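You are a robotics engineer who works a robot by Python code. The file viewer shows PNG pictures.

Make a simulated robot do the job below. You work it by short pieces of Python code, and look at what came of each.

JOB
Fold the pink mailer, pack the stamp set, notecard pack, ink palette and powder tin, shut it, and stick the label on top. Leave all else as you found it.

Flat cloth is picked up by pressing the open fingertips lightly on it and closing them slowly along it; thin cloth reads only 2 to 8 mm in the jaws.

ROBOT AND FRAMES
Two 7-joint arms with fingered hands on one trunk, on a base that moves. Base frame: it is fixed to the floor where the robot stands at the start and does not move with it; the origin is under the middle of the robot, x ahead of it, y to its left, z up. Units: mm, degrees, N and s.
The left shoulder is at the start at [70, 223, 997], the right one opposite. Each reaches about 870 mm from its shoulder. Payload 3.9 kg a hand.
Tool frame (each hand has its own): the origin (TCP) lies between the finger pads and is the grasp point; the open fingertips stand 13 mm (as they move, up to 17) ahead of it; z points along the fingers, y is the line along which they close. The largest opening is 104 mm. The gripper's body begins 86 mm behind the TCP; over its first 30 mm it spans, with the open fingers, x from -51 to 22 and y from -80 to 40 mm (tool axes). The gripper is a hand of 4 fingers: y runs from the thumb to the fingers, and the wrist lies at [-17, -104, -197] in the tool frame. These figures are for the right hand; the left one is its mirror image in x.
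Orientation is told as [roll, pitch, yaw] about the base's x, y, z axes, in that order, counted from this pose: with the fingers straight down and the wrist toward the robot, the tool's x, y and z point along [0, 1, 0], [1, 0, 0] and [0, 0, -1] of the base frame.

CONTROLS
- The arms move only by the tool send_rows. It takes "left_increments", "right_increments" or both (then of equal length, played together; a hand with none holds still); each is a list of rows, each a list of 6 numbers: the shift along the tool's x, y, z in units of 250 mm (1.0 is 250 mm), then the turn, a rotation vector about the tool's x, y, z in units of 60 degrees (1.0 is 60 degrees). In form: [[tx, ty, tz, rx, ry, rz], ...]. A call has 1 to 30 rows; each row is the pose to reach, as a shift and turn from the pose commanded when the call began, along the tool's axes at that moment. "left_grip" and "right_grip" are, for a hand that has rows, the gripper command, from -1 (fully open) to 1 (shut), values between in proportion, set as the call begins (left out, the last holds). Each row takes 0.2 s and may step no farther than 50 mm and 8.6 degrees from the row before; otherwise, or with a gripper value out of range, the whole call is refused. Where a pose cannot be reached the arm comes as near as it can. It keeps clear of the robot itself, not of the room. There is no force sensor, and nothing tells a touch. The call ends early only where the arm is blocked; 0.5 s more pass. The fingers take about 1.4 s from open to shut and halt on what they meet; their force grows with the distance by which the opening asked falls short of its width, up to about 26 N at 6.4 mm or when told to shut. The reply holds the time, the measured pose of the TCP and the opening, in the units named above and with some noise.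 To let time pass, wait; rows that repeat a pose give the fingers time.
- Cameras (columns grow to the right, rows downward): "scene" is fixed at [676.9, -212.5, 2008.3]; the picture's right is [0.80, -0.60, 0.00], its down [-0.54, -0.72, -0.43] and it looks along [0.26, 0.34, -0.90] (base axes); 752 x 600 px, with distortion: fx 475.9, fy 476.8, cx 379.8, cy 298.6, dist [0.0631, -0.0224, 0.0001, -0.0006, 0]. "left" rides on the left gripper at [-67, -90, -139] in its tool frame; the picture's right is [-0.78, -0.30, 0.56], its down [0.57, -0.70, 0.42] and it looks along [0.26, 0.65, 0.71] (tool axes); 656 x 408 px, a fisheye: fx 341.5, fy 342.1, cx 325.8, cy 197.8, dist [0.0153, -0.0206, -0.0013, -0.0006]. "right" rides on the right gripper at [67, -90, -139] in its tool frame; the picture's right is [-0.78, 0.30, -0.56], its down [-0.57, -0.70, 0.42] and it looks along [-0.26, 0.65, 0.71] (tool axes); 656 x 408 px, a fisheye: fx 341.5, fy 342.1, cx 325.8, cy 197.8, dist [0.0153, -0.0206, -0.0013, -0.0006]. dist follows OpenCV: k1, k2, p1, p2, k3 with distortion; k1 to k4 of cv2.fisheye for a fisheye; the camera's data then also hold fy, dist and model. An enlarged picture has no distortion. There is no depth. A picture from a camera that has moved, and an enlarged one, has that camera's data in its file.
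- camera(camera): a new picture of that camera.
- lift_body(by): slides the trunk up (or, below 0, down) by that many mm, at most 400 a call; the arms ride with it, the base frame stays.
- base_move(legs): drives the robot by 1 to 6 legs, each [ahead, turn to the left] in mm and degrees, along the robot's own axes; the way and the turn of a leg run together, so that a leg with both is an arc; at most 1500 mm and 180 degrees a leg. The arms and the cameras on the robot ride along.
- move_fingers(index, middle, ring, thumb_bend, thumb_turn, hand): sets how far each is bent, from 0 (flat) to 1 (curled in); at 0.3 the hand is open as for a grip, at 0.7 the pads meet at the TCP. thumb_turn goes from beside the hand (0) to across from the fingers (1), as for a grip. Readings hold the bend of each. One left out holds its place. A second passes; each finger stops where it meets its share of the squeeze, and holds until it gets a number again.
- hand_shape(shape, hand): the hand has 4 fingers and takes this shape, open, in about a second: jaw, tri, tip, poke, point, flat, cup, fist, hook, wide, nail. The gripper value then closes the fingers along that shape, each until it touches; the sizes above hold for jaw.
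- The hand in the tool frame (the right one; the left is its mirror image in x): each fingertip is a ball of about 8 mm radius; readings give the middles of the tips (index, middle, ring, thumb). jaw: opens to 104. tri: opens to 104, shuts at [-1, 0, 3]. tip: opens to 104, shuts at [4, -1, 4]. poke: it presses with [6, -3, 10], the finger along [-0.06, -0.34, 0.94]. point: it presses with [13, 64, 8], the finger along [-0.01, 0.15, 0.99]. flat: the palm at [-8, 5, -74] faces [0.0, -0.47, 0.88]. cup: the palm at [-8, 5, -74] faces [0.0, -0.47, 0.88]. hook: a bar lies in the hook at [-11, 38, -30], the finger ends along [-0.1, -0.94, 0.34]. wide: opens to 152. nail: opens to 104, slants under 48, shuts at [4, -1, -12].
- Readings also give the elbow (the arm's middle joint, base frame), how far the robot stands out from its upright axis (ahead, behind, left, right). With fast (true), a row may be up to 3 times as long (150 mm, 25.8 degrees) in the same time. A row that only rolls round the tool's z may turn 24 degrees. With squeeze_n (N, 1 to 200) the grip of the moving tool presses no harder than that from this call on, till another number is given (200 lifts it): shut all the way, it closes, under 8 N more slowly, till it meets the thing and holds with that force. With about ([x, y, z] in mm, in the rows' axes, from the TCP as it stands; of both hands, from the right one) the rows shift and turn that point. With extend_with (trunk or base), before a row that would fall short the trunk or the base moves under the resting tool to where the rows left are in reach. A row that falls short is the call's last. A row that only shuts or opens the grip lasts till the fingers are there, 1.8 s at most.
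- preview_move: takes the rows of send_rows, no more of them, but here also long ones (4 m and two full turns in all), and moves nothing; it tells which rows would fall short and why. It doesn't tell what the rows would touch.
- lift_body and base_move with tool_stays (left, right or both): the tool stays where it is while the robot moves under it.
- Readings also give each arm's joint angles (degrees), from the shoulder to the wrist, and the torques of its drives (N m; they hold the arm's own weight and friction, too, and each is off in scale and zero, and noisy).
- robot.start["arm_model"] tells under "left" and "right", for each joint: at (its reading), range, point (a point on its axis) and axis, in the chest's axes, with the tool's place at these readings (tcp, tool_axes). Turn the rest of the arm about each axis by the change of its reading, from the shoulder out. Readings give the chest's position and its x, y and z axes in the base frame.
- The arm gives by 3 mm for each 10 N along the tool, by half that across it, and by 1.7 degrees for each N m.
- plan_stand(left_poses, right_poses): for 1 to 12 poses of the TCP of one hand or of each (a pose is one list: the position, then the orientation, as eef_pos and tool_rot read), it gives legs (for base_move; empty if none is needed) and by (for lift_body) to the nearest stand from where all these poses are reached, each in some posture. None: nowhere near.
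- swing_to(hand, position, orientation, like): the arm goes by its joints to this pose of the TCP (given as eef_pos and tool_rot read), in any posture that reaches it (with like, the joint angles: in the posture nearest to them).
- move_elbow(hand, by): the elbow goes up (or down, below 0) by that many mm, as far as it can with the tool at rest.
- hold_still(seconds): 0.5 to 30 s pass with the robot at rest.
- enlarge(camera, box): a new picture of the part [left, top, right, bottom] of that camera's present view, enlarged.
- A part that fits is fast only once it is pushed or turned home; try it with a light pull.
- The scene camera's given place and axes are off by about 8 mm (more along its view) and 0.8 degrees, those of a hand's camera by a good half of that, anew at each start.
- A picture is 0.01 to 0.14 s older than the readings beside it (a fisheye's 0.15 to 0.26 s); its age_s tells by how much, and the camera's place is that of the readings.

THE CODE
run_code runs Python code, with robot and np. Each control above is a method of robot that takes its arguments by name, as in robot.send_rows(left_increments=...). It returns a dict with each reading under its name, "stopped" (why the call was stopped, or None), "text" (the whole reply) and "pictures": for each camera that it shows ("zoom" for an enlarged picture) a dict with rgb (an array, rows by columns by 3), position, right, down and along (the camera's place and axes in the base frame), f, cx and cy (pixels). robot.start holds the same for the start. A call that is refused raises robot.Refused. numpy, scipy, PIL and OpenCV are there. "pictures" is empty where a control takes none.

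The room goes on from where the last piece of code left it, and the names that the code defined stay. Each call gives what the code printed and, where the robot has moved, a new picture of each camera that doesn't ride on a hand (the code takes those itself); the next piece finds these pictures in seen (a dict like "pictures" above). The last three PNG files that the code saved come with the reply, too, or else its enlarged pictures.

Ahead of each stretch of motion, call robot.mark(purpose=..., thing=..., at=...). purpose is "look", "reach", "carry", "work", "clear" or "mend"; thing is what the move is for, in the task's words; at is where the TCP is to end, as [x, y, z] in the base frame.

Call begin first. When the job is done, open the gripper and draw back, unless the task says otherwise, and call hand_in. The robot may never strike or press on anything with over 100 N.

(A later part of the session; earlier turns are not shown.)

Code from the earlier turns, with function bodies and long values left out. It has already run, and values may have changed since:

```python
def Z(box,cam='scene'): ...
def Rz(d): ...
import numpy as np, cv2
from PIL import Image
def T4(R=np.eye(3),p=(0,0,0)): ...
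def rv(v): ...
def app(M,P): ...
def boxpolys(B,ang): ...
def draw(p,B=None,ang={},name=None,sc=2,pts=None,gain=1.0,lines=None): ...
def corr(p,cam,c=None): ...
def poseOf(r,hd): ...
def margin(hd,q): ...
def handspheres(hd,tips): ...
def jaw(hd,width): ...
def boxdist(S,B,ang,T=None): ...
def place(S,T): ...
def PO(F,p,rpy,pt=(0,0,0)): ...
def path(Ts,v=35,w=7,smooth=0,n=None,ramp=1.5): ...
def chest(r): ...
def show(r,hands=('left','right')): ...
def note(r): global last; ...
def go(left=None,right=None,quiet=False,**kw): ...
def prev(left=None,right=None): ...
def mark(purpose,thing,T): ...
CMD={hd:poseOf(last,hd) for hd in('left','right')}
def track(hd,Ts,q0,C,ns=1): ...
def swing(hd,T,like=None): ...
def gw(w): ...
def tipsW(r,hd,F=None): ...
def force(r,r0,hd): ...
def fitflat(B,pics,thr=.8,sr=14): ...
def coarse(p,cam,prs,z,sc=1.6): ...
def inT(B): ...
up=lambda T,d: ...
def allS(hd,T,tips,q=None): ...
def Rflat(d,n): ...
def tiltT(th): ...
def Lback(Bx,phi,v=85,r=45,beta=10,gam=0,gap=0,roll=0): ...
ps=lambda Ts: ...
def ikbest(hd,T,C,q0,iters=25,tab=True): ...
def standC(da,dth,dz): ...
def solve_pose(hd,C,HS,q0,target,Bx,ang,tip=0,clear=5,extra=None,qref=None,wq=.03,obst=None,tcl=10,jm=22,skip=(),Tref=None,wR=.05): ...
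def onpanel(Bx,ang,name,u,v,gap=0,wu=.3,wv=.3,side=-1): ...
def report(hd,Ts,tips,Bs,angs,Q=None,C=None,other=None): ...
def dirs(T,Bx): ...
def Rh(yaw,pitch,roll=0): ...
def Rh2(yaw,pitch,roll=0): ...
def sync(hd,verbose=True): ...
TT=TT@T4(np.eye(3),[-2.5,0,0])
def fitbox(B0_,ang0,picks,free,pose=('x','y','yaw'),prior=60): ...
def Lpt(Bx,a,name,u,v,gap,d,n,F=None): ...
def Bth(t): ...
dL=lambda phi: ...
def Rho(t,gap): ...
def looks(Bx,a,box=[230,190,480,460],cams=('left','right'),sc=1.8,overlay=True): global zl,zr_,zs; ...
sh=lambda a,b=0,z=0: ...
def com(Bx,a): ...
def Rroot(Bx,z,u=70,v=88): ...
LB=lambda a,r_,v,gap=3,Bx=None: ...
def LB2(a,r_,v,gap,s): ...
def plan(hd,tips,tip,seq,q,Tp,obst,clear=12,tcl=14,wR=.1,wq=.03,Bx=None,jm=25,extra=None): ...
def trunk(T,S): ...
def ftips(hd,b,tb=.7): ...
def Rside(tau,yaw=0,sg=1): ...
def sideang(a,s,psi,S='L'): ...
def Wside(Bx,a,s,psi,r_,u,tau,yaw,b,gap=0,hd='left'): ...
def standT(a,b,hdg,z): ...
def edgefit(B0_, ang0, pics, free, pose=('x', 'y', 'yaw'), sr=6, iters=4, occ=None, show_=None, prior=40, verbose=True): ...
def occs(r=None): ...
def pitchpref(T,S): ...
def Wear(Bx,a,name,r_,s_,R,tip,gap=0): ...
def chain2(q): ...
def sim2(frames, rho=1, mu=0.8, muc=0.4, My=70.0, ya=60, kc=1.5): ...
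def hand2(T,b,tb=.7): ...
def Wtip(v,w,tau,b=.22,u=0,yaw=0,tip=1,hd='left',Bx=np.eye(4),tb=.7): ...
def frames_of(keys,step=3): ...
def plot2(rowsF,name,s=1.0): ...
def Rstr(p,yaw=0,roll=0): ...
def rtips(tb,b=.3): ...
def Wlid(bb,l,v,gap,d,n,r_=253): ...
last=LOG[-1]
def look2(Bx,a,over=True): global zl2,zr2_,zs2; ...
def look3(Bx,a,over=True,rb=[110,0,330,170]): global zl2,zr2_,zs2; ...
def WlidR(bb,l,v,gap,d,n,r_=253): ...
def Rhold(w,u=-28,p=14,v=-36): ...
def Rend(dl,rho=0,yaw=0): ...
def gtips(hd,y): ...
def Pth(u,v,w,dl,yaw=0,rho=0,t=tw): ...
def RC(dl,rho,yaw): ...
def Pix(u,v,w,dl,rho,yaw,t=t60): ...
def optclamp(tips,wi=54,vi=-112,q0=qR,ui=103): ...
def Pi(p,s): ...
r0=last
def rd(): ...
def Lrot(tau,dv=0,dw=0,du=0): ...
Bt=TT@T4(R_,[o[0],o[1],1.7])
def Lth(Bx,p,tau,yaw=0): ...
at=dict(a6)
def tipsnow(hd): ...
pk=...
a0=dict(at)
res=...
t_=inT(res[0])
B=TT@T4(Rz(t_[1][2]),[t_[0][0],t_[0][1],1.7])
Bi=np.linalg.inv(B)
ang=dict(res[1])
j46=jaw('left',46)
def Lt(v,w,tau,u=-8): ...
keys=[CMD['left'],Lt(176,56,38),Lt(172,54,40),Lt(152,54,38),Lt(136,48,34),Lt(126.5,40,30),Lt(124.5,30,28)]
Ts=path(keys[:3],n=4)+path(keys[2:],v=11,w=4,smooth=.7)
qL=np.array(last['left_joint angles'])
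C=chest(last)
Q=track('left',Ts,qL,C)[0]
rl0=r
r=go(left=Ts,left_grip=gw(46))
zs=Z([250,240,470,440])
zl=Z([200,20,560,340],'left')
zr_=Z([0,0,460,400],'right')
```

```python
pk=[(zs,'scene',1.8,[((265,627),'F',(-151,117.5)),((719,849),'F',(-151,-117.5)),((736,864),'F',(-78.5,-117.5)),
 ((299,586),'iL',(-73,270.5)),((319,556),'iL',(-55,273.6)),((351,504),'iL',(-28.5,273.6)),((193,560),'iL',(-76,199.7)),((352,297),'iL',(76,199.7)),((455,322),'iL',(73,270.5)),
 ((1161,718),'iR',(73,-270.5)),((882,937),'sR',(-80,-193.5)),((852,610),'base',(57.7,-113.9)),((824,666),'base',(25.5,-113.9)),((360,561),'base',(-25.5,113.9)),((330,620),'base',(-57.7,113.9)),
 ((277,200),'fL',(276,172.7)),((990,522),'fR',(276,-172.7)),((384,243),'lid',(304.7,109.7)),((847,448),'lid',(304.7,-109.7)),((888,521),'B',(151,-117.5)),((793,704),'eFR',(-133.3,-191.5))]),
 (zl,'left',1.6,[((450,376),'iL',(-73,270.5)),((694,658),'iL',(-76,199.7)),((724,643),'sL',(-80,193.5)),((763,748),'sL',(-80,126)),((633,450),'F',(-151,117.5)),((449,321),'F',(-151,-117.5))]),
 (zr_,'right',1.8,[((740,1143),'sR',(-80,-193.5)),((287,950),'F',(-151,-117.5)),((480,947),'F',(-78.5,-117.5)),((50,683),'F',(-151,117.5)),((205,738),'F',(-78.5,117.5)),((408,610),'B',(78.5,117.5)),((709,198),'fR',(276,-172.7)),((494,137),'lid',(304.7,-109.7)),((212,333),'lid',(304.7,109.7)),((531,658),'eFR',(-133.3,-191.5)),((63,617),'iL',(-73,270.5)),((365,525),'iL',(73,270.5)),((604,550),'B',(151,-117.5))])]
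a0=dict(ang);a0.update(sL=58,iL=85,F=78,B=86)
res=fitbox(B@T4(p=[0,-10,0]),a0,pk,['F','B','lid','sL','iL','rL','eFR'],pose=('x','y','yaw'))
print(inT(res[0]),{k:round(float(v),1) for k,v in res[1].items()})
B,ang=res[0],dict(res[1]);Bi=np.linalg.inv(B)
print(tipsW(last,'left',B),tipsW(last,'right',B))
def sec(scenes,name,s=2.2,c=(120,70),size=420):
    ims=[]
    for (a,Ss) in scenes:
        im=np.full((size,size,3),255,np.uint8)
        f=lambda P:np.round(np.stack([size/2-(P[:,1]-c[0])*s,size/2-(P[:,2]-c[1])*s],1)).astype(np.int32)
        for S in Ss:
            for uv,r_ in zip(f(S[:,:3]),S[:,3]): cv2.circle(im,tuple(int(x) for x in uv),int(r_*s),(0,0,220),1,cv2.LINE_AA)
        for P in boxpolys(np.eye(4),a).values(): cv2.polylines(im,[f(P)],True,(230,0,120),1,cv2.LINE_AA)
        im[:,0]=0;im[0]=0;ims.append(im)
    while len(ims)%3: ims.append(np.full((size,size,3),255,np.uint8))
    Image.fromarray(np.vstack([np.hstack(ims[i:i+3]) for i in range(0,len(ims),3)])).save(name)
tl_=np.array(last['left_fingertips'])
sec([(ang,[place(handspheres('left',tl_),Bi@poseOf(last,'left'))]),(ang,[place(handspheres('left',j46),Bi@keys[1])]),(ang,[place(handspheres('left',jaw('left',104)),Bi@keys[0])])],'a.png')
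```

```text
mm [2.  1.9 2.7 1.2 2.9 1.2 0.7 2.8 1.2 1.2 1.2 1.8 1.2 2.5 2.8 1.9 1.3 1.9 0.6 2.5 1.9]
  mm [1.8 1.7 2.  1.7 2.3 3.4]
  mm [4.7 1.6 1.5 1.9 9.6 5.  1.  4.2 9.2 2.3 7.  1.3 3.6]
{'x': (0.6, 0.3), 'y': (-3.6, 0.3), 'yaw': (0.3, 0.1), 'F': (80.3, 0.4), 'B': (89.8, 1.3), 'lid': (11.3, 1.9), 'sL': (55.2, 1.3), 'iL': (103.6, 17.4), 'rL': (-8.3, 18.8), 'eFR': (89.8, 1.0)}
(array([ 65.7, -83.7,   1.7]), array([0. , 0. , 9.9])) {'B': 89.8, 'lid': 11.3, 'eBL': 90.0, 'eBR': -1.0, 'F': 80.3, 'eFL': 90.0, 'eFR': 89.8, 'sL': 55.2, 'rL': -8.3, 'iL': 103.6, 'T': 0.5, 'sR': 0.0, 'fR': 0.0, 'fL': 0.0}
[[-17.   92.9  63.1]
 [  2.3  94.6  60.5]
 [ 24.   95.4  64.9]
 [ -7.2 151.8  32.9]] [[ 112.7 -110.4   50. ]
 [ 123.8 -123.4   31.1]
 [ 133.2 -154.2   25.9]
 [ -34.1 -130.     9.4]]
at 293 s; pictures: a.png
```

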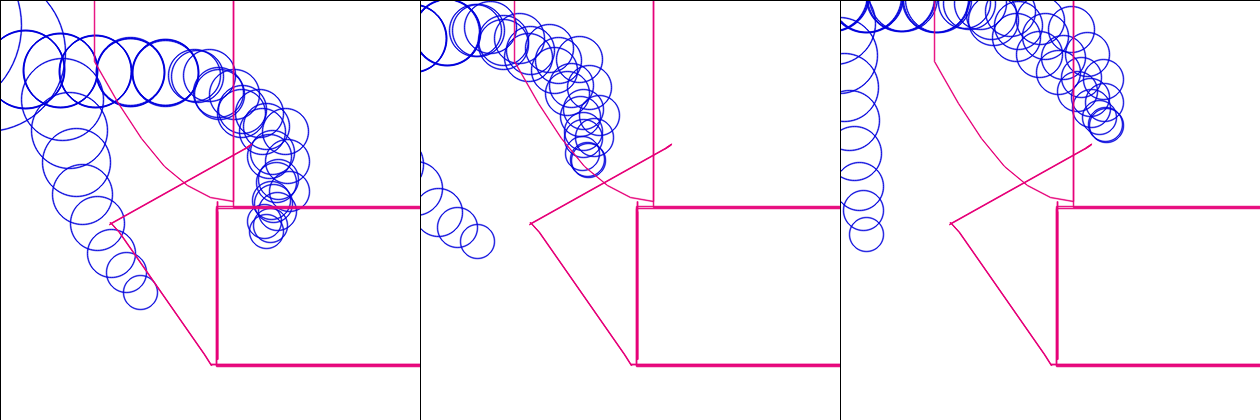

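```python
j84=jaw('left',84)
def Lf(v,w,tau,t,u=3): return PO(B,[u,v,w],Rside(tau),t[1])
print(app(Bi@poseOf(last,'left'),j84))
Tm=poseOf(last,'left')
keys=[CMD['left'],Tm,Lf(80,96,32,j84),Lf(96,120,36,j84),Lf(126,118,38,j84)]
Ts=[Tm,Tm]+path(keys[1:],v=20,w=5,smooth=.6)
sec([(ang,[place(handspheres('left',j84),Bi@T)]) for T in Ts[1:7]],'a.png')
for T in Ts: print({n:round(v.min()) for n,v in boxdist(place(handspheres('left',j84),T),B,ang).items() if n in('fL','lid','iL','sL')})
mark('mend','pink mailer left side wall',Ts[-1])
r=go(left=Ts,left_grip=gw(84))
show(r,['right']);print(force(r,r0,'right'));print(tipsW(r,'left',B),tipsW(r,'right',B))
zs=Z([250,240,470,440]);draw(corr(zs,'scene'),B,ang,'b.png',sc=1.8,gain=1.3)
zr_=Z([0,0,460,400],'right');draw(corr(zr_,'right'),B,ang,'c.png',sc=1.6,gain=1.3)
```

```text
[[-19.8  71.7  73. ]
 [  2.7  70.8  72.7]
 [ 25.7  73.   76.2]
 [ -8.4 160.8  29. ]]
{'sL': 0, 'iL': -4, 'lid': 29, 'fL': 23}
{'sL': 0, 'iL': -4, 'lid': 29, 'fL': 23}
{'sL': 1, 'iL': -2, 'lid': 28, 'fL': 22}
{'sL': 1, 'iL': 0, 'lid': 26, 'fL': 20}
{'sL': 4, 'iL': 2, 'lid': 25, 'fL': 19}
{'sL': 16, 'iL': 11, 'lid': 27, 'fL': 19}
{'sL': 31, 'iL': 16, 'lid': 33, 'fL': 21}
{'sL': 36, 'iL': 18, 'lid': 36, 'fL': 22}
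t 295.0 stopped None chest [304.5, 45.9, 1207.3]
left table [30.6 80.2 91.7] [ -0.1 -38.1 -80.1] err(table) [ 1.7 -0.1 -0.5] rot [-0.1 -0.1  0.1] w 83.2
   q [10.7, 34.8, -9.0, 101.3, 104.8, -68.6, -68.0] tau [11.6, 6.15, 5.72, 7.51, 0.52, 0.33, 0.12] 
   tips [[-10.2, 49.8, 3.6], [11.7, 49.0, 4.7], [33.8, 48.4, 1.7], [0.0, -51.2, 2.9]] [0.38, 0.38, 0.38, 0.39, 0.98]
t 295.0 stopped None chest [304.5, 45.9, 1207.3]
right table [ 132.9 -187.5   22.5] [ 48.4 -14.4  11.4] err(table) [-0.1 -1.8  2.9] rot [ 0.2 -0.1  0.4] w 139.4
   q [32.0, 53.7, -64.2, 72.6, -1.1, 25.4, 107.4] tau [14.64, 8.65, 6.89, 2.08, -0.45, 0.22, -0.1] 
   tips [[13.7, 69.8, -2.6], [-11.7, 74.7, 0.7], [-36.7, 82.8, -17.2], [1.5, -82.9, -12.9]] [0.23, 0.2, 0.12, 0.0, 0.96]
[-0.1 -6.9  8.2]
[[-16.6 126.2 117.9]
 [  5.3 126.1 116.5]
 [ 27.4 128.3 118.5]
 [ -6.3 206.   56.1]] [[ 112.7 -104.9   49.8]
 [ 123.1 -119.    30.5]
 [ 133.5 -148.7   25.9]
 [ -34.1 -124.6    9.6]]
at 295 s; pictures: scene, a.png, b.png, c.png
```

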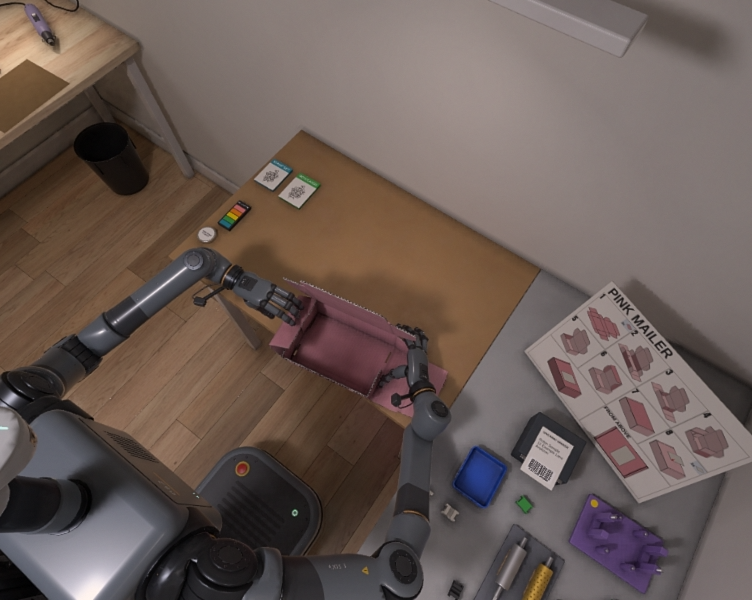

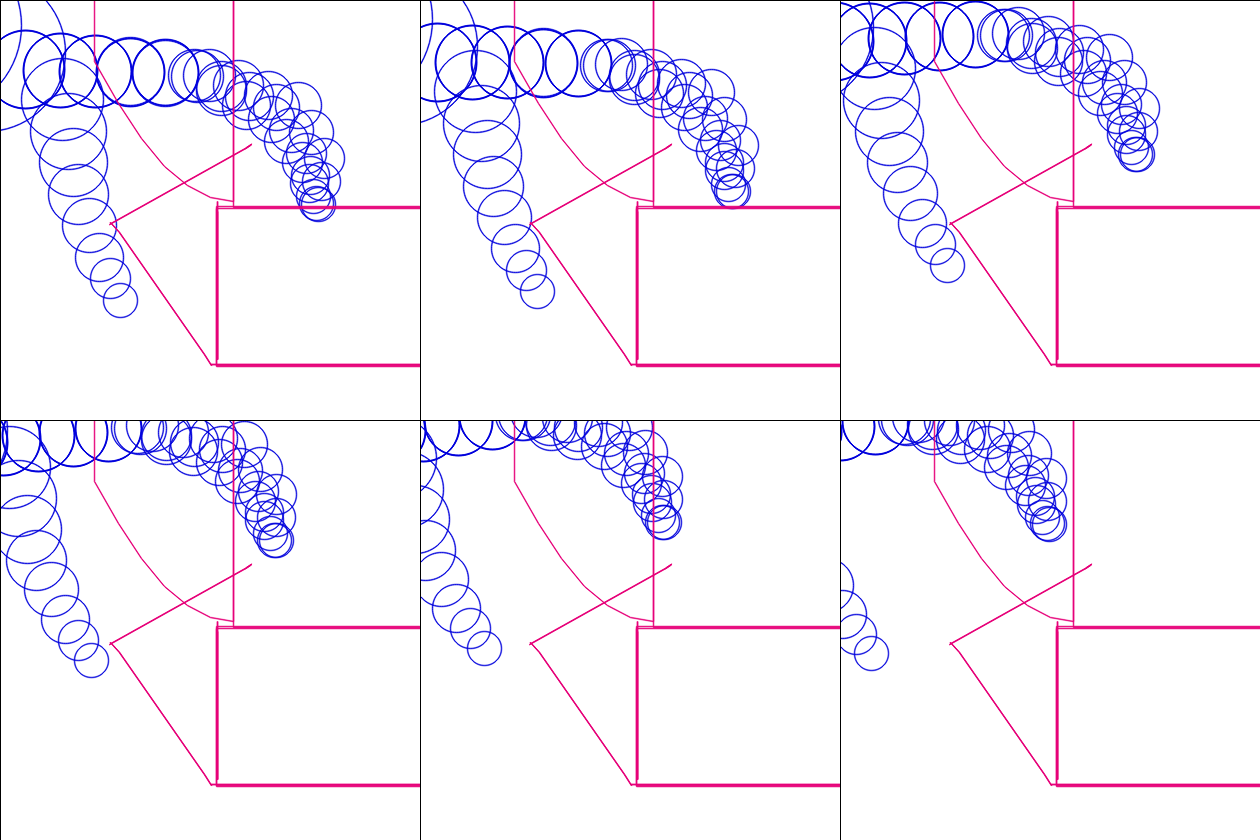

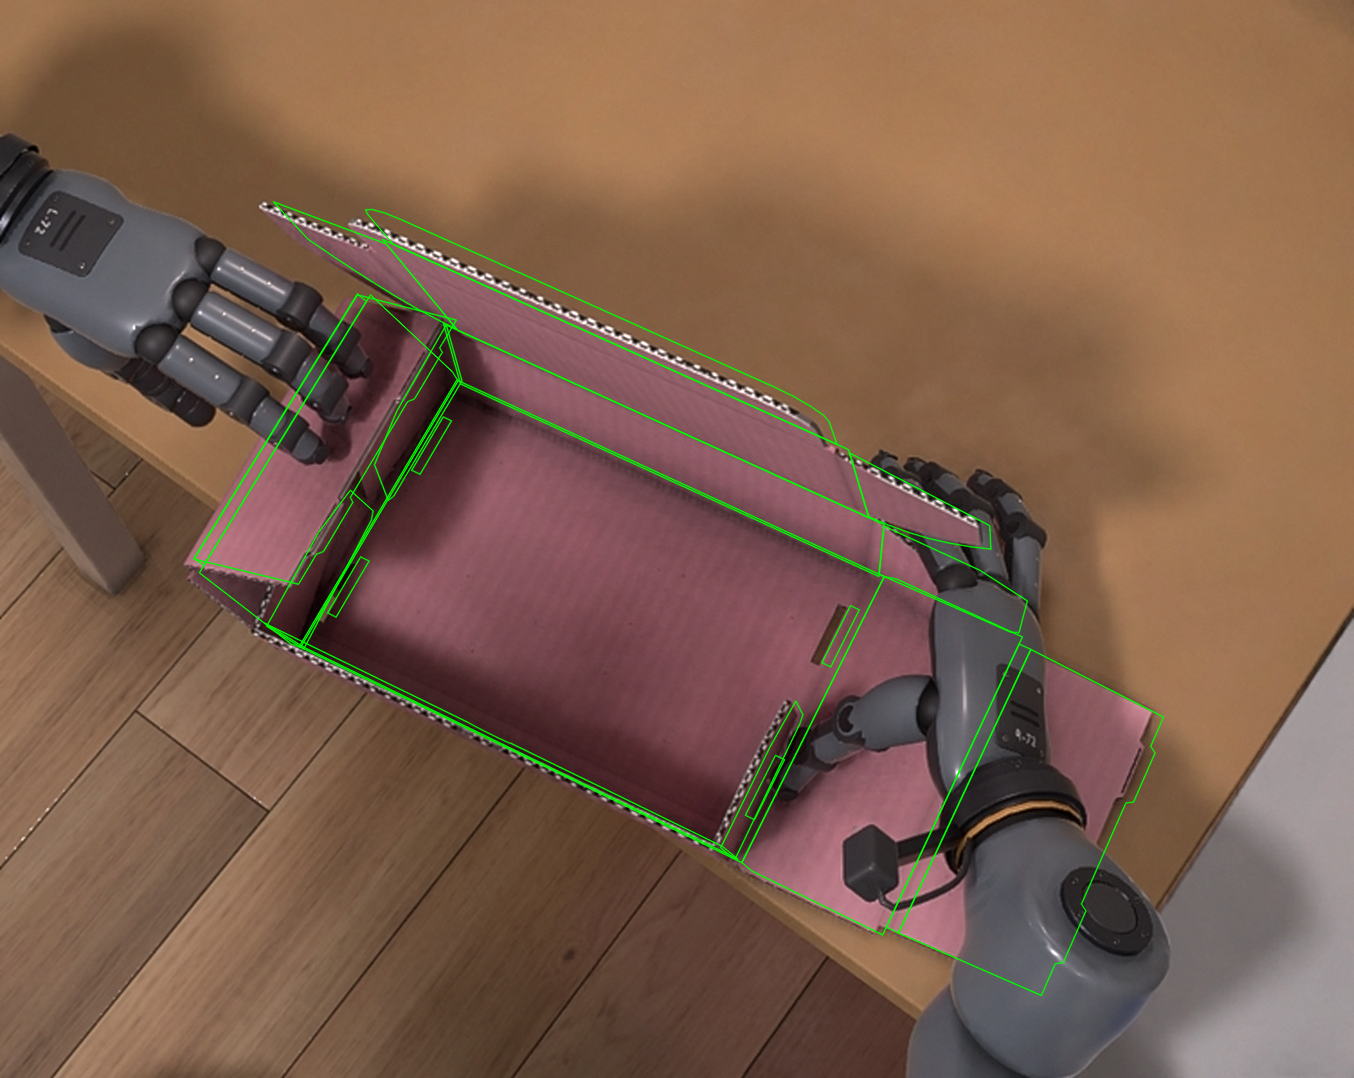

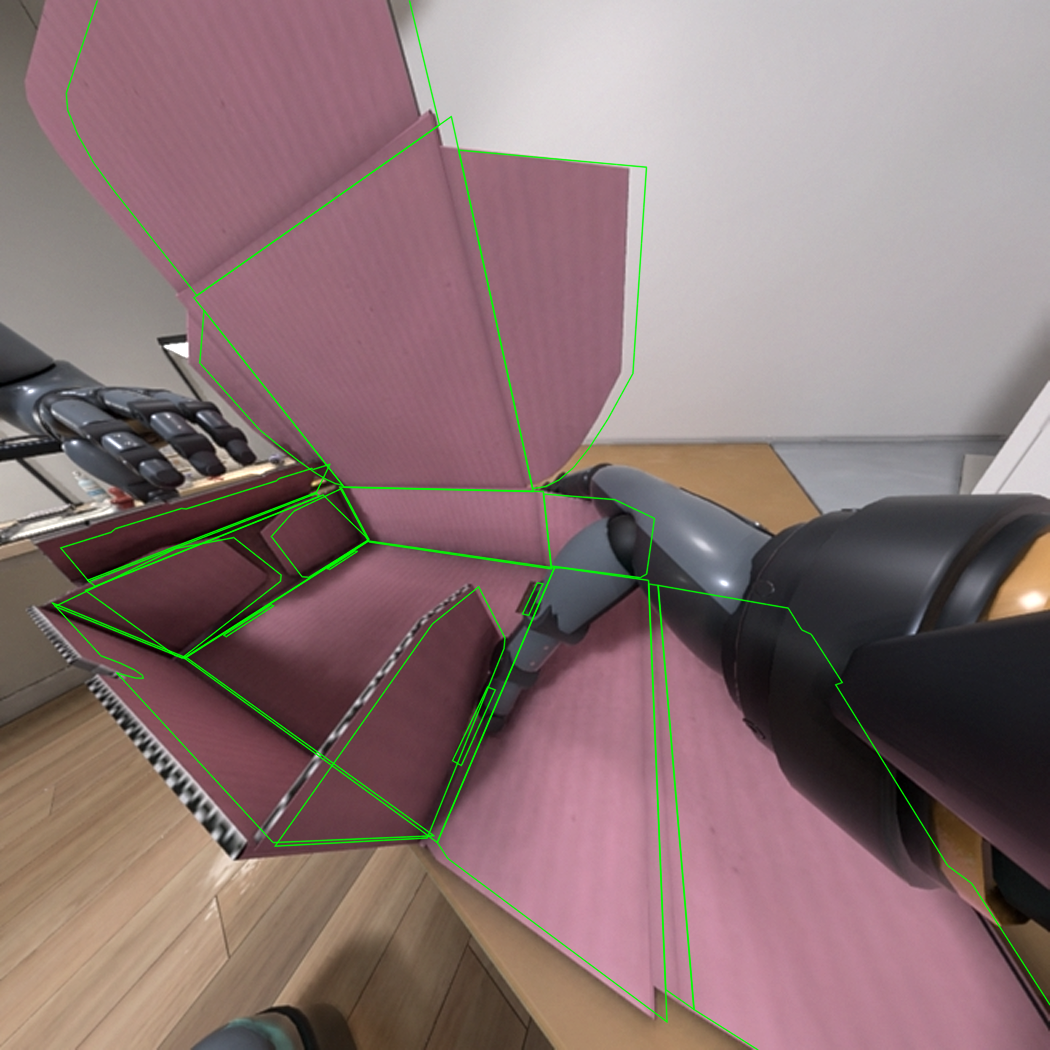

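```python
Bn,an=edgefit(B@T4(Rz(.6),[-1,4.5,0]),ang,[(zs,'scene')],['F','B','lid','sL'],sr=5,occ=occs())[:2]
print(inT(Bn),{k:round(float(v)) for k,v in an.items()})
B=B@T4(Rz(.6),[-1,4.5,0]);Bi=np.linalg.inv(B);ang.update(F=79,sL=57,rL=5,iL=88,lid=13)
draw(corr(zs,'scene'),B,ang,'b.png',sc=1.8,gain=1.3)
def Lr(u,v,w,tau): return PO(B,[u,v,w],Rside(tau),j46[2])
k1=[CMD['left'],Lr(-60,130,122,33),Lr(-112,116,104,23),Lr(-112,102,61,15)]
k2=[k1[-1],Lr(-90,102,62,15)]
k3=[k2[-1],Lr(-108,106,76,17),Lr(-102,120,118,28),Lr(-40,130,118,36),Lr(24,127,102,38)]
Ts=path(k1,v=38,w=7,smooth=.6)+path(k2,n=3)+path(k3,v=38,w=7,smooth=.6)
qL=np.array(last['left_joint angles']);C=chest(last);Q=track('left',Ts,qL,C)[0]
report('left',Ts,j46,B,ang,Q,C)
```

```text
[108] med 0.53 {'x': (-0.6, 1.4), 'y': (-0.1, 1.8), 'yaw': (-0.3, 0.3), 'F': (80.3, 40.0), 'B': (86.5, 1.7), 'lid': (17.9, 2.1), 'sL': (58.0, 2.1)}
(array([ 63.3, -79.7,   1.7]), array([ 0. ,  0. , 10.2])) {'B': 86, 'lid': 18, 'eBL': 90, 'eBR': -1, 'F': 80, 'eFL': 90, 'eFR': 90, 'sL': 58, 'rL': -8, 'iL': 104, 'T': 0, 'sR': 0, 'fR': 0, 'fL': 0}
0 iL:13#1 rL:15#3 sL:20#3 | table 65#3 jm 39 [  9.  36.  -9. 105. 104. -68. -66.] 
1 rL:15#3 iL:15#3 sL:21#3 | table 73#3 jm 30 [  4.  38. -10. 114. 101. -65. -62.] 
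2 rL:17#3 iL:17#3 sL:23#3 | table 90#3 jm 22 [ -1.  40. -10. 122.  97. -62. -58.] 
3 iL:15#2 F:34#1 rL:34#3 | table 108#3 jm 15 [ -4.  43. -13. 129.  91. -60. -51.] 
4 F:24#2 iL:24#2 eFL:26#2 | table 111#2 jm 9 [ -5.  45. -19. 135.  80. -59. -44.] 
5 F:11#2 eFL:15#2 iL:27#22 | table 90#2 jm 10 [ -2.  45. -26. 134.  70. -59. -38.] 
6 F:10#24 eFL:17#2 iL:27#21 | table 82#2 jm 11 [ -1.  44. -28. 133.  67. -60. -37.] 
7 F:5#24 eFL:14#2 iL:22#21 | table 79#2 jm 12 [ -1.  44. -28. 132.  68. -60. -37.] 
8 F:-8#24 eFL:7#2 iL:10#21 | table 71#2 jm 14 [  1.  44. -28. 130.  69. -60. -38.] 
9 F:-8#2 iL:6#21 eFL:7#2 | table 69#2 jm 15 [  2.  43. -27. 129.  70. -60. -38.] 
10 F:-2#2 eFL:7#2 iL:15#22 | table 81#2 jm 12 [  0.  44. -26. 132.  71. -60. -38.] 
11 F:21#2 iL:23#2 eFL:23#2 | table 108#2 jm 10 [ -4.  45. -20. 134.  80. -58. -43.] 
12 iL:20#2 F:37#2 eFL:39#2 | table 116#3 jm 12 [ -5.  44. -14. 132.  90. -58. -50.] 
13 iL:14#1 rL:16#3 sL:20#3 | table 92#3 jm 21 [ -2.  42. -12. 123.  98. -60. -58.] 
14 rL:8#3 iL:8#3 sL:14#3 | table 71#3 jm 30 [  3.  39. -11. 114. 103. -62. -63.] 
15 iL:3#1 rL:4#3 sL:7#3 | table 59#3 jm 39 [  9.  37. -12. 105. 104. -64. -67.] 
16 iL:0#1 rL:4#3 sL:6#3 | table 56#3 jm 42 [ 11.  36. -12. 102. 105. -65. -68.]
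at 295 s; pictures: b.png
```

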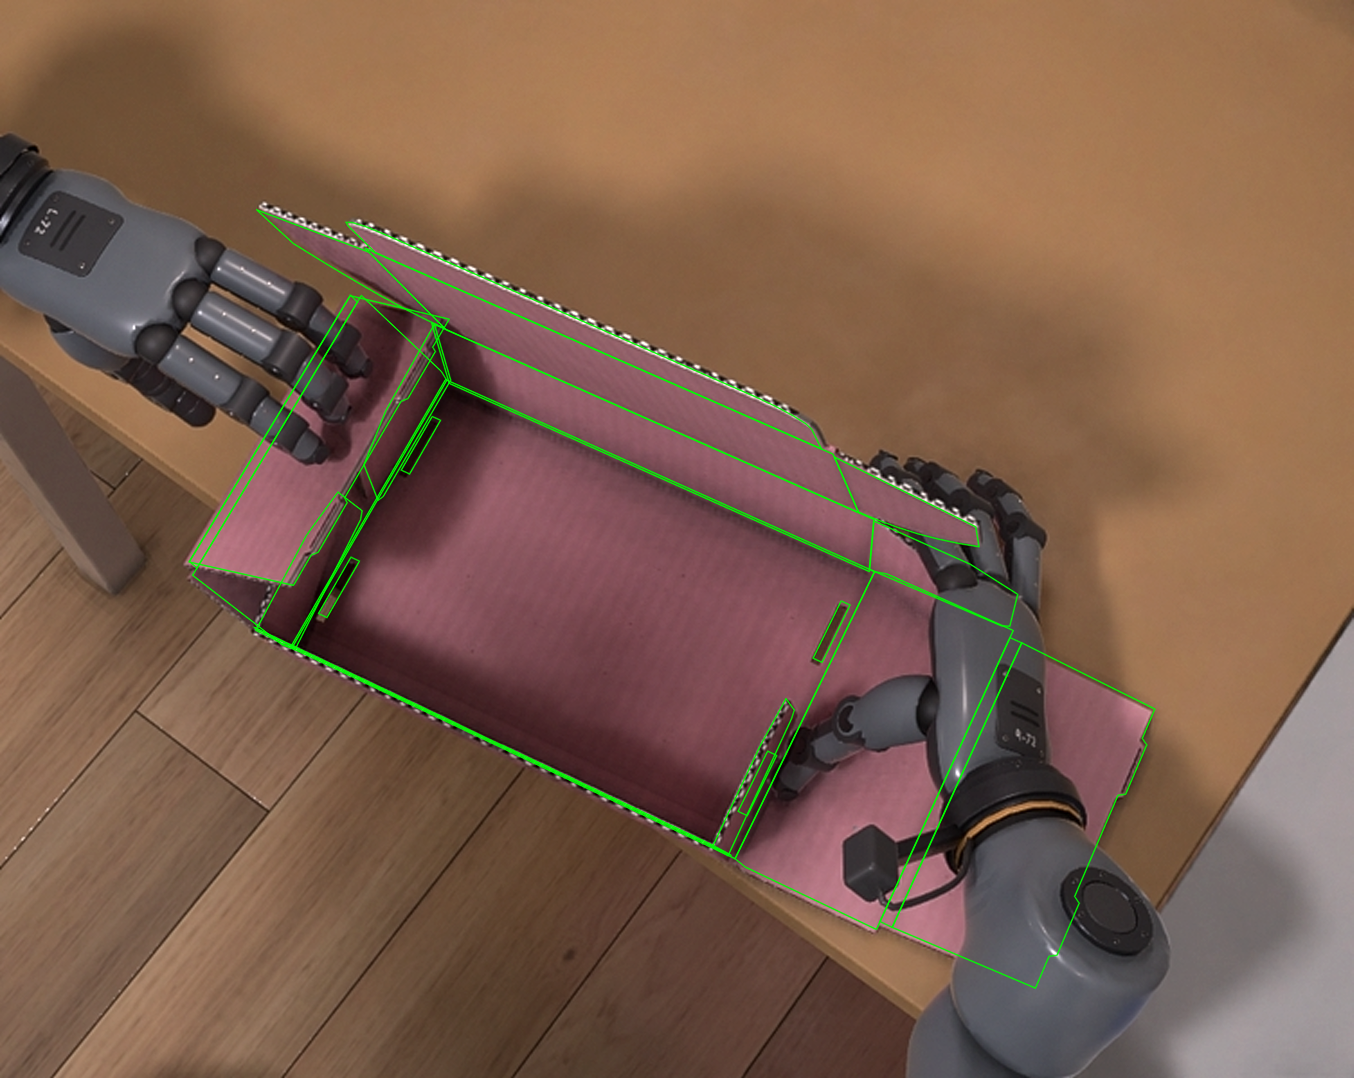

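```python
def Lr(u,v,w,tau,yaw=0): return PO(B,[u,v,w],Rside(tau,yaw),j46[2])
print(Rside(15,-10).round(2))
k1=[CMD['left'],Lr(-60,130,122,33,-4),Lr(-112,114,104,23,-9),Lr(-112,98,61,15,-9)]
k2=[k1[-1],Lr(-89,98,62,15,-9)]
k3=[k2[-1],Lr(-108,102,76,17,-9),Lr(-102,118,119,28,-7),Lr(-40,130,120,36,-3),Lr(24,128,104,38)]
Ts=path(k1,v=38,w=7,smooth=.6)+path(k2,n=3)+path(k3,v=38,w=7,smooth=.6)
Q=track('left',Ts,qL,C)[0]
report('left',Ts,j46,B,ang,Q,C)
t=prev(left=Ts)
if 'every row is in reach' in t and min(margin('left',q) for q in Q)>12:
    mark('mend','pink mailer front wall',Ts[-1])
    r=go(left=Ts,left_grip=gw(46))
    show(r,['right']);print(tipsW(r,'left',B),tipsW(r,'right',B))
    zs=Z([250,240,470,440]);draw(corr(zs,'scene'),B,ang,'b.png',sc=1.8,gain=1.3)
    zr_=Z([0,0,460,400],'right');draw(corr(zr_,'right'),B,ang,'c.png',sc=1.6,gain=1.3)
```

```text
[[ 1.  -0.2 -0. ]
 [-0.2 -0.9 -0.2]
 [ 0.   0.3 -1. ]]
0 iL:14#1 rL:15#3 sL:20#3 | table 65#3 jm 40 [  9.  36.  -9. 104. 104. -68. -67.] 
1 iL:16#1 rL:16#3 sL:22#3 | table 73#3 jm 32 [  5.  38. -10. 112. 102. -67. -63.] 
2 iL:18#1 rL:18#3 sL:24#3 | table 90#3 jm 25 [  1.  40. -10. 119. 100. -66. -60.] 
3 iL:15#2 rL:32#3 sL:32#3 | table 105#3 jm 18 [ -1.  43. -13. 126.  95. -66. -56.] 
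4 F:24#2 iL:25#2 eFL:27#2 | table 111#2 jm 15 [  0.  45. -18. 129.  89. -66. -52.] 
5 F:11#2 eFL:17#2 iL:29#22 | table 90#2 jm 15 [  3.  44. -25. 129.  80. -65. -47.] 
6 F:10#24 eFL:20#2 iL:27#20 | table 82#2 jm 16 [  4.  44. -28. 128.  77. -65. -46.] 
7 F:6#24 eFL:17#2 iL:22#20 | table 79#2 jm 17 [  5.  44. -27. 127.  78. -65. -46.] 
8 F:-8#24 iL:10#20 eFL:11#2 | table 70#2 jm 19 [  7.  43. -27. 125.  79. -66. -47.] 
9 F:-7#2 iL:7#20 eFL:11#2 | table 68#2 jm 20 [  7.  43. -27. 124.  79. -66. -47.] 
10 F:-3#2 eFL:10#2 iL:16#22 | table 79#2 jm 18 [  6.  44. -26. 126.  80. -66. -47.] 
11 F:21#2 iL:23#2 eFL:24#2 | table 107#2 jm 15 [  1.  45. -20. 129.  88. -65. -50.] 
12 iL:20#2 F:38#2 eFL:39#2 | table 113#3 jm 16 [ -1.  44. -14. 128.  95. -64. -55.] 
13 iL:16#1 rL:17#3 sL:21#3 | table 92#3 jm 24 [  1.  41. -11. 120. 101. -65. -60.] 
14 rL:11#3 iL:11#3 sL:16#3 | table 73#3 jm 31 [  4.  38. -11. 113. 103. -65. -64.] 
15 rL:5#3 iL:5#3 sL:9#3 | table 61#3 jm 39 [  9.  36. -11. 105. 104. -66. -67.] 
16 iL:2#1 rL:4#3 sL:7#3 | table 58#3 jm 42 [ 10.  35. -11. 102. 104. -66. -68.] 
every row is in reach
t 298.8 stopped None chest [303.9, 45.5, 1206.7]
left table [25.2 67.7 86.6] [  0.2 -38.6 -79.5] err(table) [-2.8 -1.  -0.1] rot [-0.6  0.2  0.1] w 46.2
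   q [9.7, 35.1, -10.9, 102.8, 104.6, -65.6, -68.1] tau [10.34, 5.97, 5.81, 7.74, 0.51, 0.43, 0.14] 
   tips [[-10.3, 29.7, 4.1], [12.0, 30.2, 3.8], [31.8, 31.5, 0.3], [-0.5, -31.9, 3.4]] [0.53, 0.52, 0.52, 0.51, 1.0]
t 298.8 stopped None chest [303.9, 45.5, 1206.7]
right table [ 132.9 -187.1   22.3] [ 48.4 -14.4  11.4] err(table) [-0.1 -1.5  2.7] rot [ 0.2 -0.1  0.4] w 139.4
   q [31.9, 53.6, -64.1, 72.5, -1.0, 25.4, 107.4] tau [14.33, 8.66, 6.86, 1.95, -0.43, 0.18, -0.19] 
   tips [[13.7, 69.8, -2.6], [-11.7, 74.7, 0.7], [-36.7, 82.8, -17.2], [1.5, -82.9, -12.9]] [0.23, 0.2, 0.12, 0.0, 0.95]
[[-21.5 126.  100.2]
 [  0.8 125.8 100.8]
 [ 20.6 127.  104.4]
 [-11.6 174.6  62.3]] [[ 112.6 -110.2   49.6]
 [ 122.9 -124.5   30.3]
 [ 132.9 -154.3   25.7]
 [ -34.4 -128.4    9.4]]
at 299 s; pictures: scene, b.png, c.png
```

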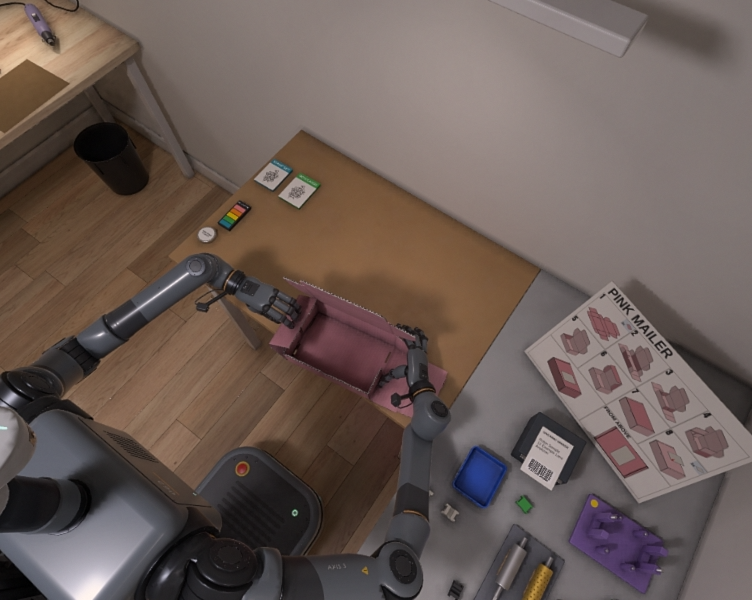

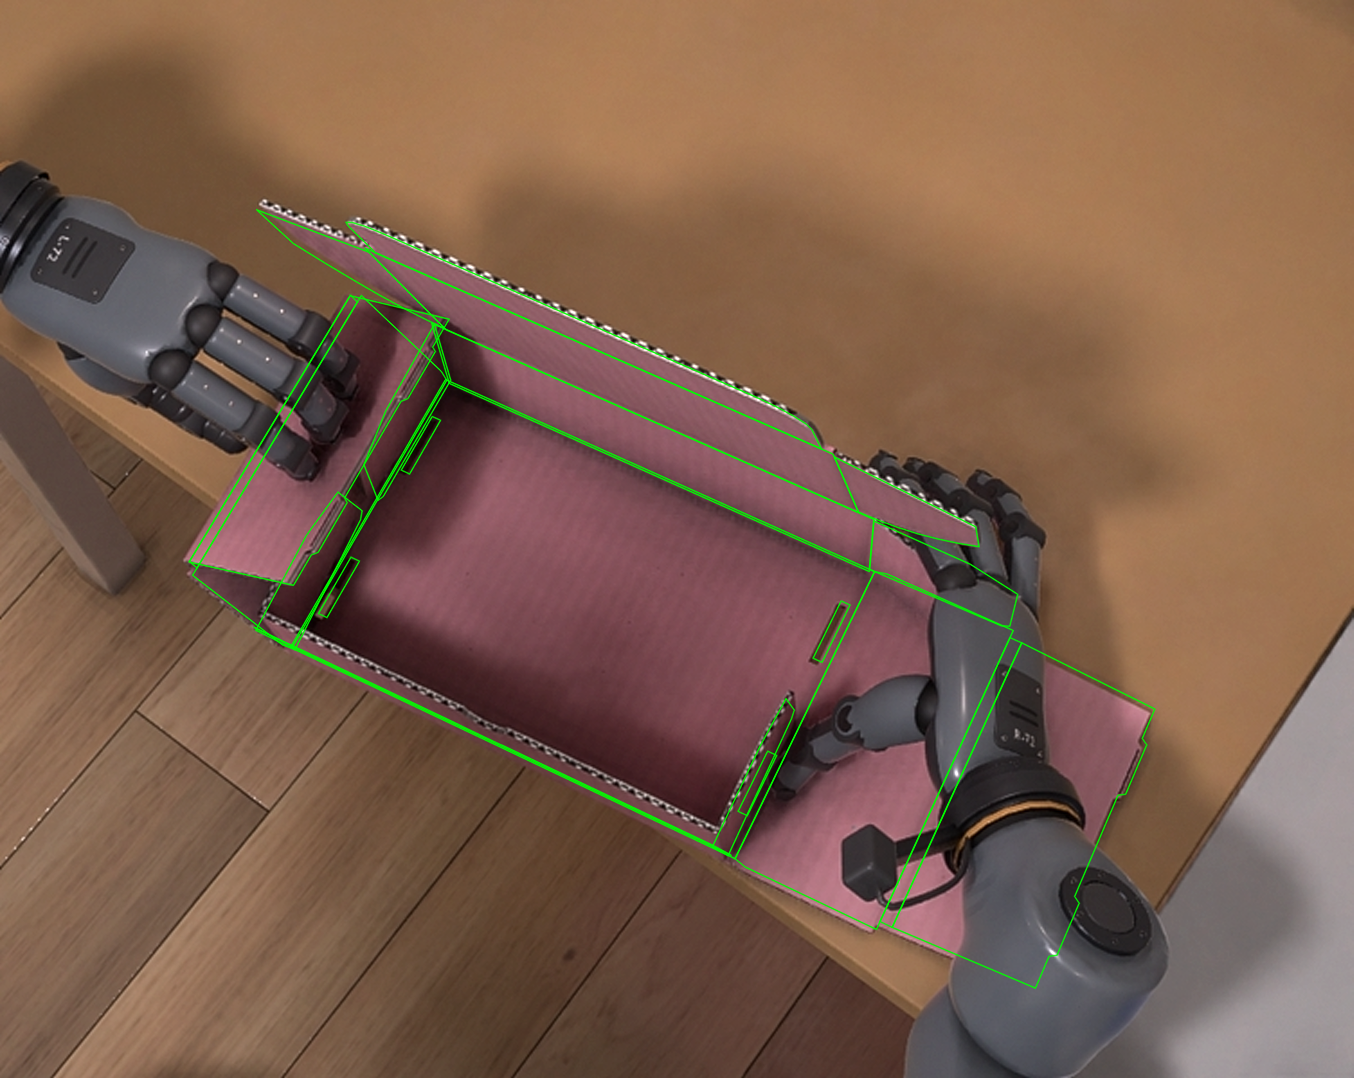

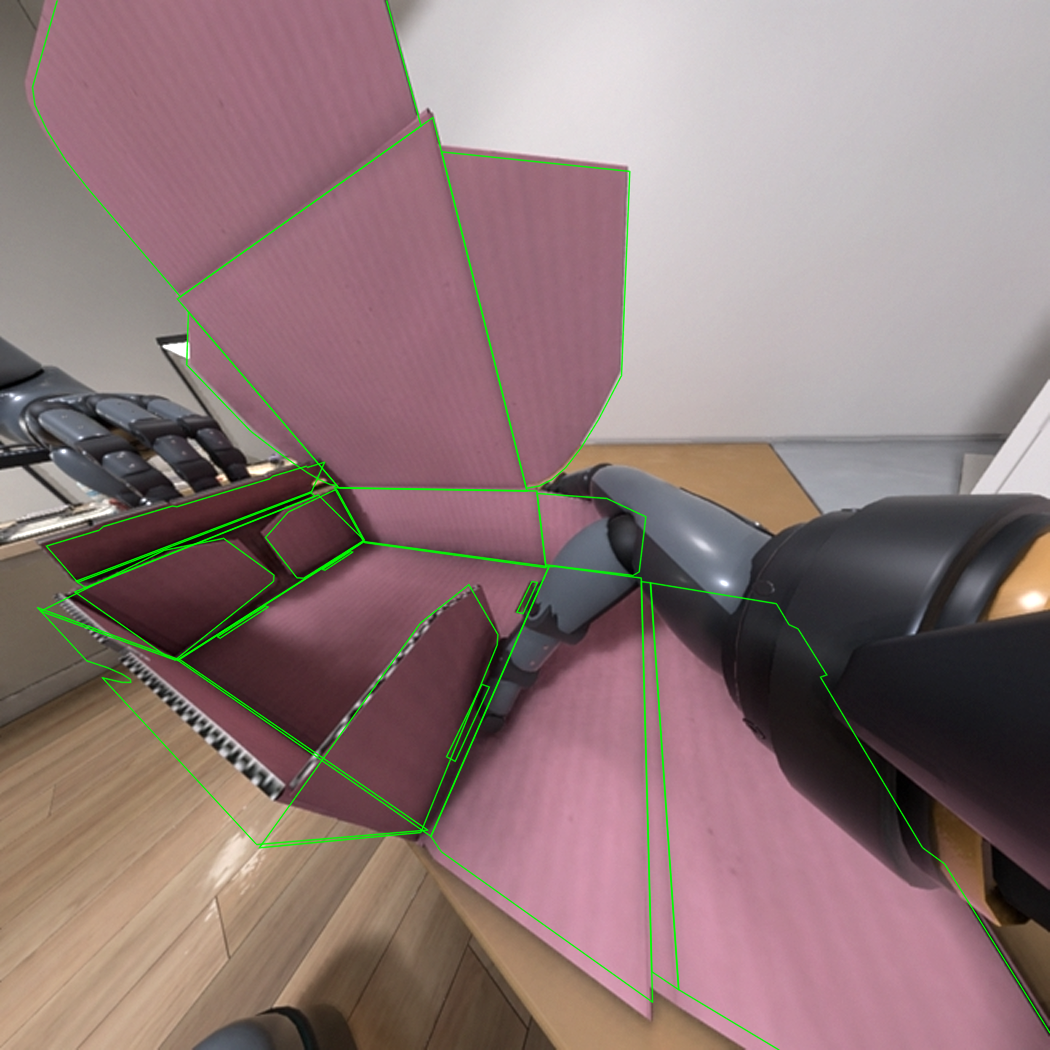

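```python
B=B@T4(p=[0,.8,0]);Bi=np.linalg.inv(B);ang.update(F=86,B=88,lid=15)
keys=[CMD['left'],Lt(166,51,39),Lt(150,54,32),Lt(139,57,25),Lt(127,56,20),Lt(125,48,19),Lt(125,34,18)]
Ts=path(keys,v=11,w=4,smooth=.5);print(len(Ts))
mark('work','pink mailer left side wall',Ts[-1])
rl0=last
r=go(left=Ts)
show(r,['right']);print(force(r,rl0,'left'),force(r,r0,'right'));print(tipsW(r,'left',B),tipsW(r,'right',B))
ang.update(sL=90,rL=8,iL=115)
zs=Z([268,285,338,375]);draw(corr(zs,'scene'),B,ang,'a.png',sc=1.6,gain=1.7)
zr_=Z([0,0,460,400],'right');draw(corr(zr_,'right'),B,ang,'c.png',sc=1.6,gain=1.4)
```

```text
10
t 301.3 stopped None chest [303.8, 45.3, 1206.7]
left table [38.3 15.6 47.8] [  0.  -18.2 -79.7] err(table) [-0.1  1.7  0.4] rot [-0.2 -0.1  0.3] w 46.9
   q [20.8, 35.3, -28.8, 103.8, 80.2, -61.0, -47.7] tau [11.7, 2.81, 5.68, 6.49, 0.24, 0.63, 0.04] 
   tips [[-10.4, 31.0, 4.1], [10.7, 31.0, 2.4], [31.8, 31.5, 0.3], [0.4, -33.1, 3.6]] [0.53, 0.53, 0.52, 0.54, 1.0]
t 301.3 stopped None chest [303.8, 45.3, 1206.7]
right table [ 132.7 -187.2   22.3] [ 48.6 -14.3  11.4] err(table) [-0.4 -1.5  2.7] rot [0.2 0.  0.5] w 139.5
   q [31.9, 53.5, -64.1, 72.4, -1.0, 25.5, 107.3] tau [14.39, 8.36, 7.46, 2.08, -0.47, 0.19, -0.18] 
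   tips [[13.4, 70.0, -3.2], [-11.7, 74.7, 0.7], [-36.7, 82.8, -17.2], [1.5, -82.9, -12.9]] [0.23, 0.2, 0.12, 0.0, 0.95]
[-2.4  2.   2.7] [-0.7 -7.1  8. ]
[[-18.4  66.7  51.9]
 [  2.7  67.2  53.5]
 [ 23.8  67.2  55.7]
 [ -7.3 127.7  32.3]] [[ 112.6 -111.8   49.7]
 [ 122.7 -125.4   30.1]
 [ 132.7 -155.2   25.4]
 [ -34.7 -129.1    9.5]]
at 301 s; pictures: scene, a.png, c.png
```

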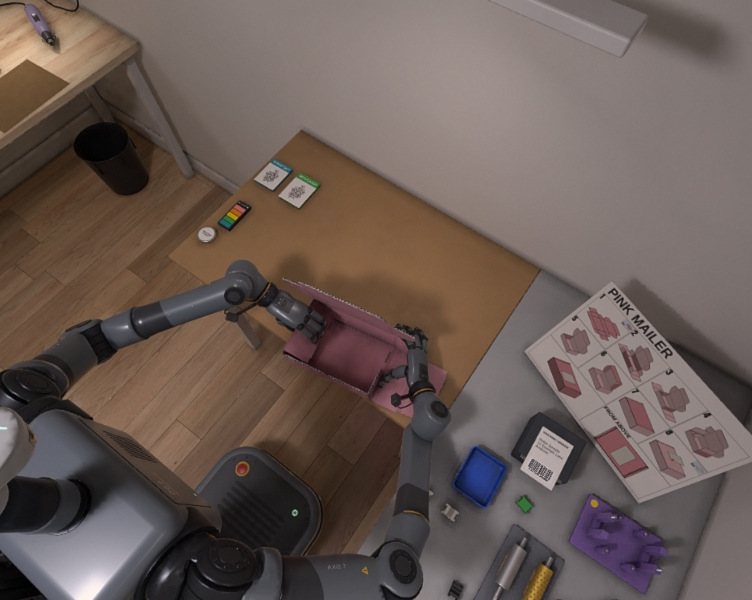

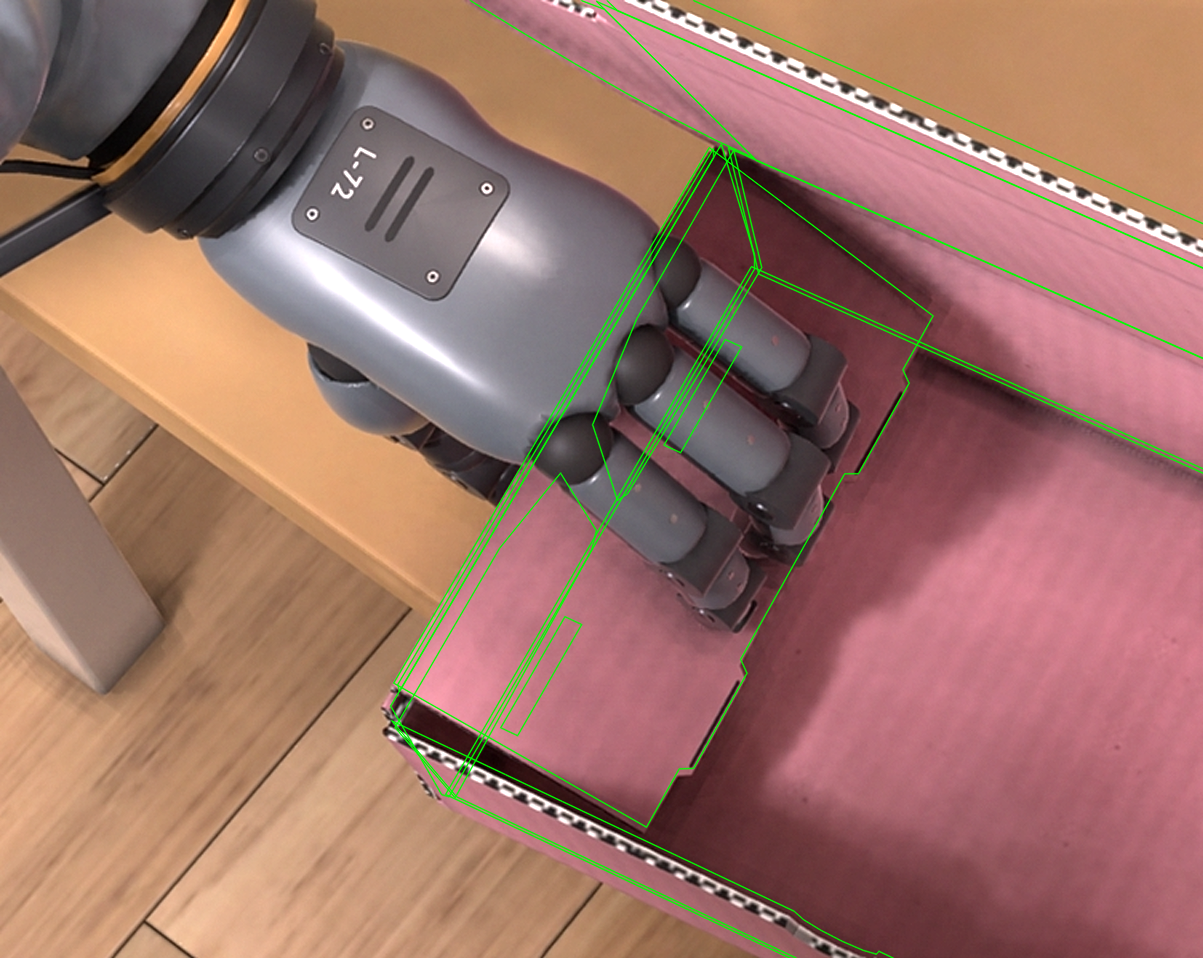

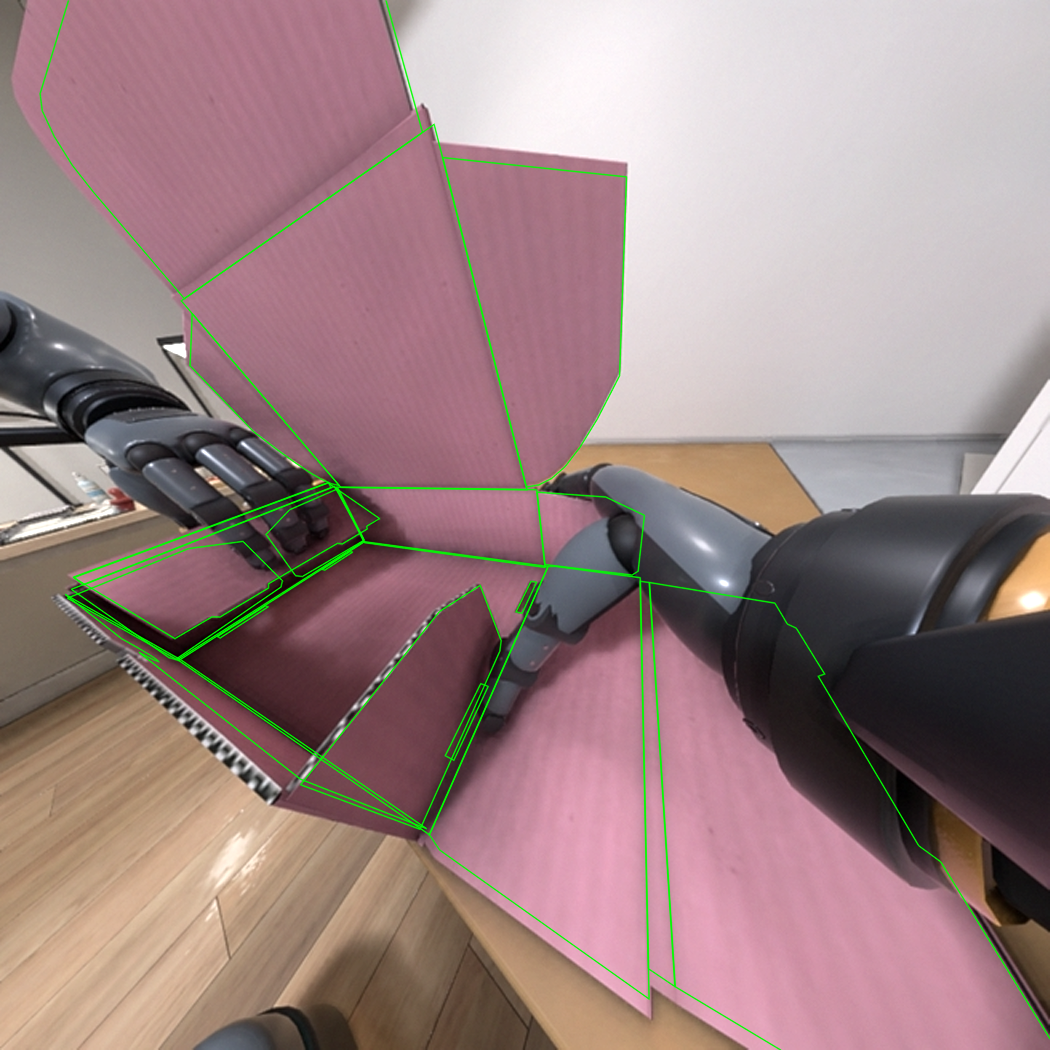

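```python
mark('work','pink mailer left inner wall',CMD['left'])
r=note(robot.move_fingers(index=.85,middle=.85,ring=.85,hand='left'))
show(r,['left']);print(force(r,rl0,'left'),force(r,r0,'right'));print(tipsW(r,'left',B),tipsW(r,'right',B))
zs=Z([268,285,338,375]);draw(corr(zs,'scene'),None,ang,'a.png',sc=1.6,gain=1.7)
zr_=Z([0,150,260,330],'right');draw(corr(zr_,'right'),None,{},'c.png',sc=1.6,gain=1.6)
```

```text
t 302.3 stopped None chest [303.9, 45.3, 1206.7]
left table [38.6 14.5 47.4] [  0.  -18.2 -79.8] err(table) [ 0.1  0.6 -0. ] rot [-0.2 -0.1  0.4] w 43.2
   q [20.8, 35.3, -28.9, 103.8, 80.3, -61.1, -47.8] tau [11.82, 3.02, 5.53, 6.57, 0.08, 0.5, 0.14] 
   tips [[-8.4, 24.5, 4.7], [11.3, 23.8, 5.0], [30.2, 5.9, -6.7], [0.1, -34.0, 3.6]] [0.57, 0.56, 0.72, 0.52, 1.0]
[-1.8  1.3  2.6] [-1.1 -6.7  8.2]
[[-16.3  71.6  48.9]
 [  3.4  72.   48.4]
 [ 22.4  92.5  53.9]
 [ -7.5 127.4  31.7]] [[ 112.7 -112.    49.6]
 [ 122.7 -125.5   30. ]
 [ 132.7 -155.3   25.3]
 [ -34.6 -129.2    9.4]]
at 303 s; pictures: scene, a.png, c.png
```

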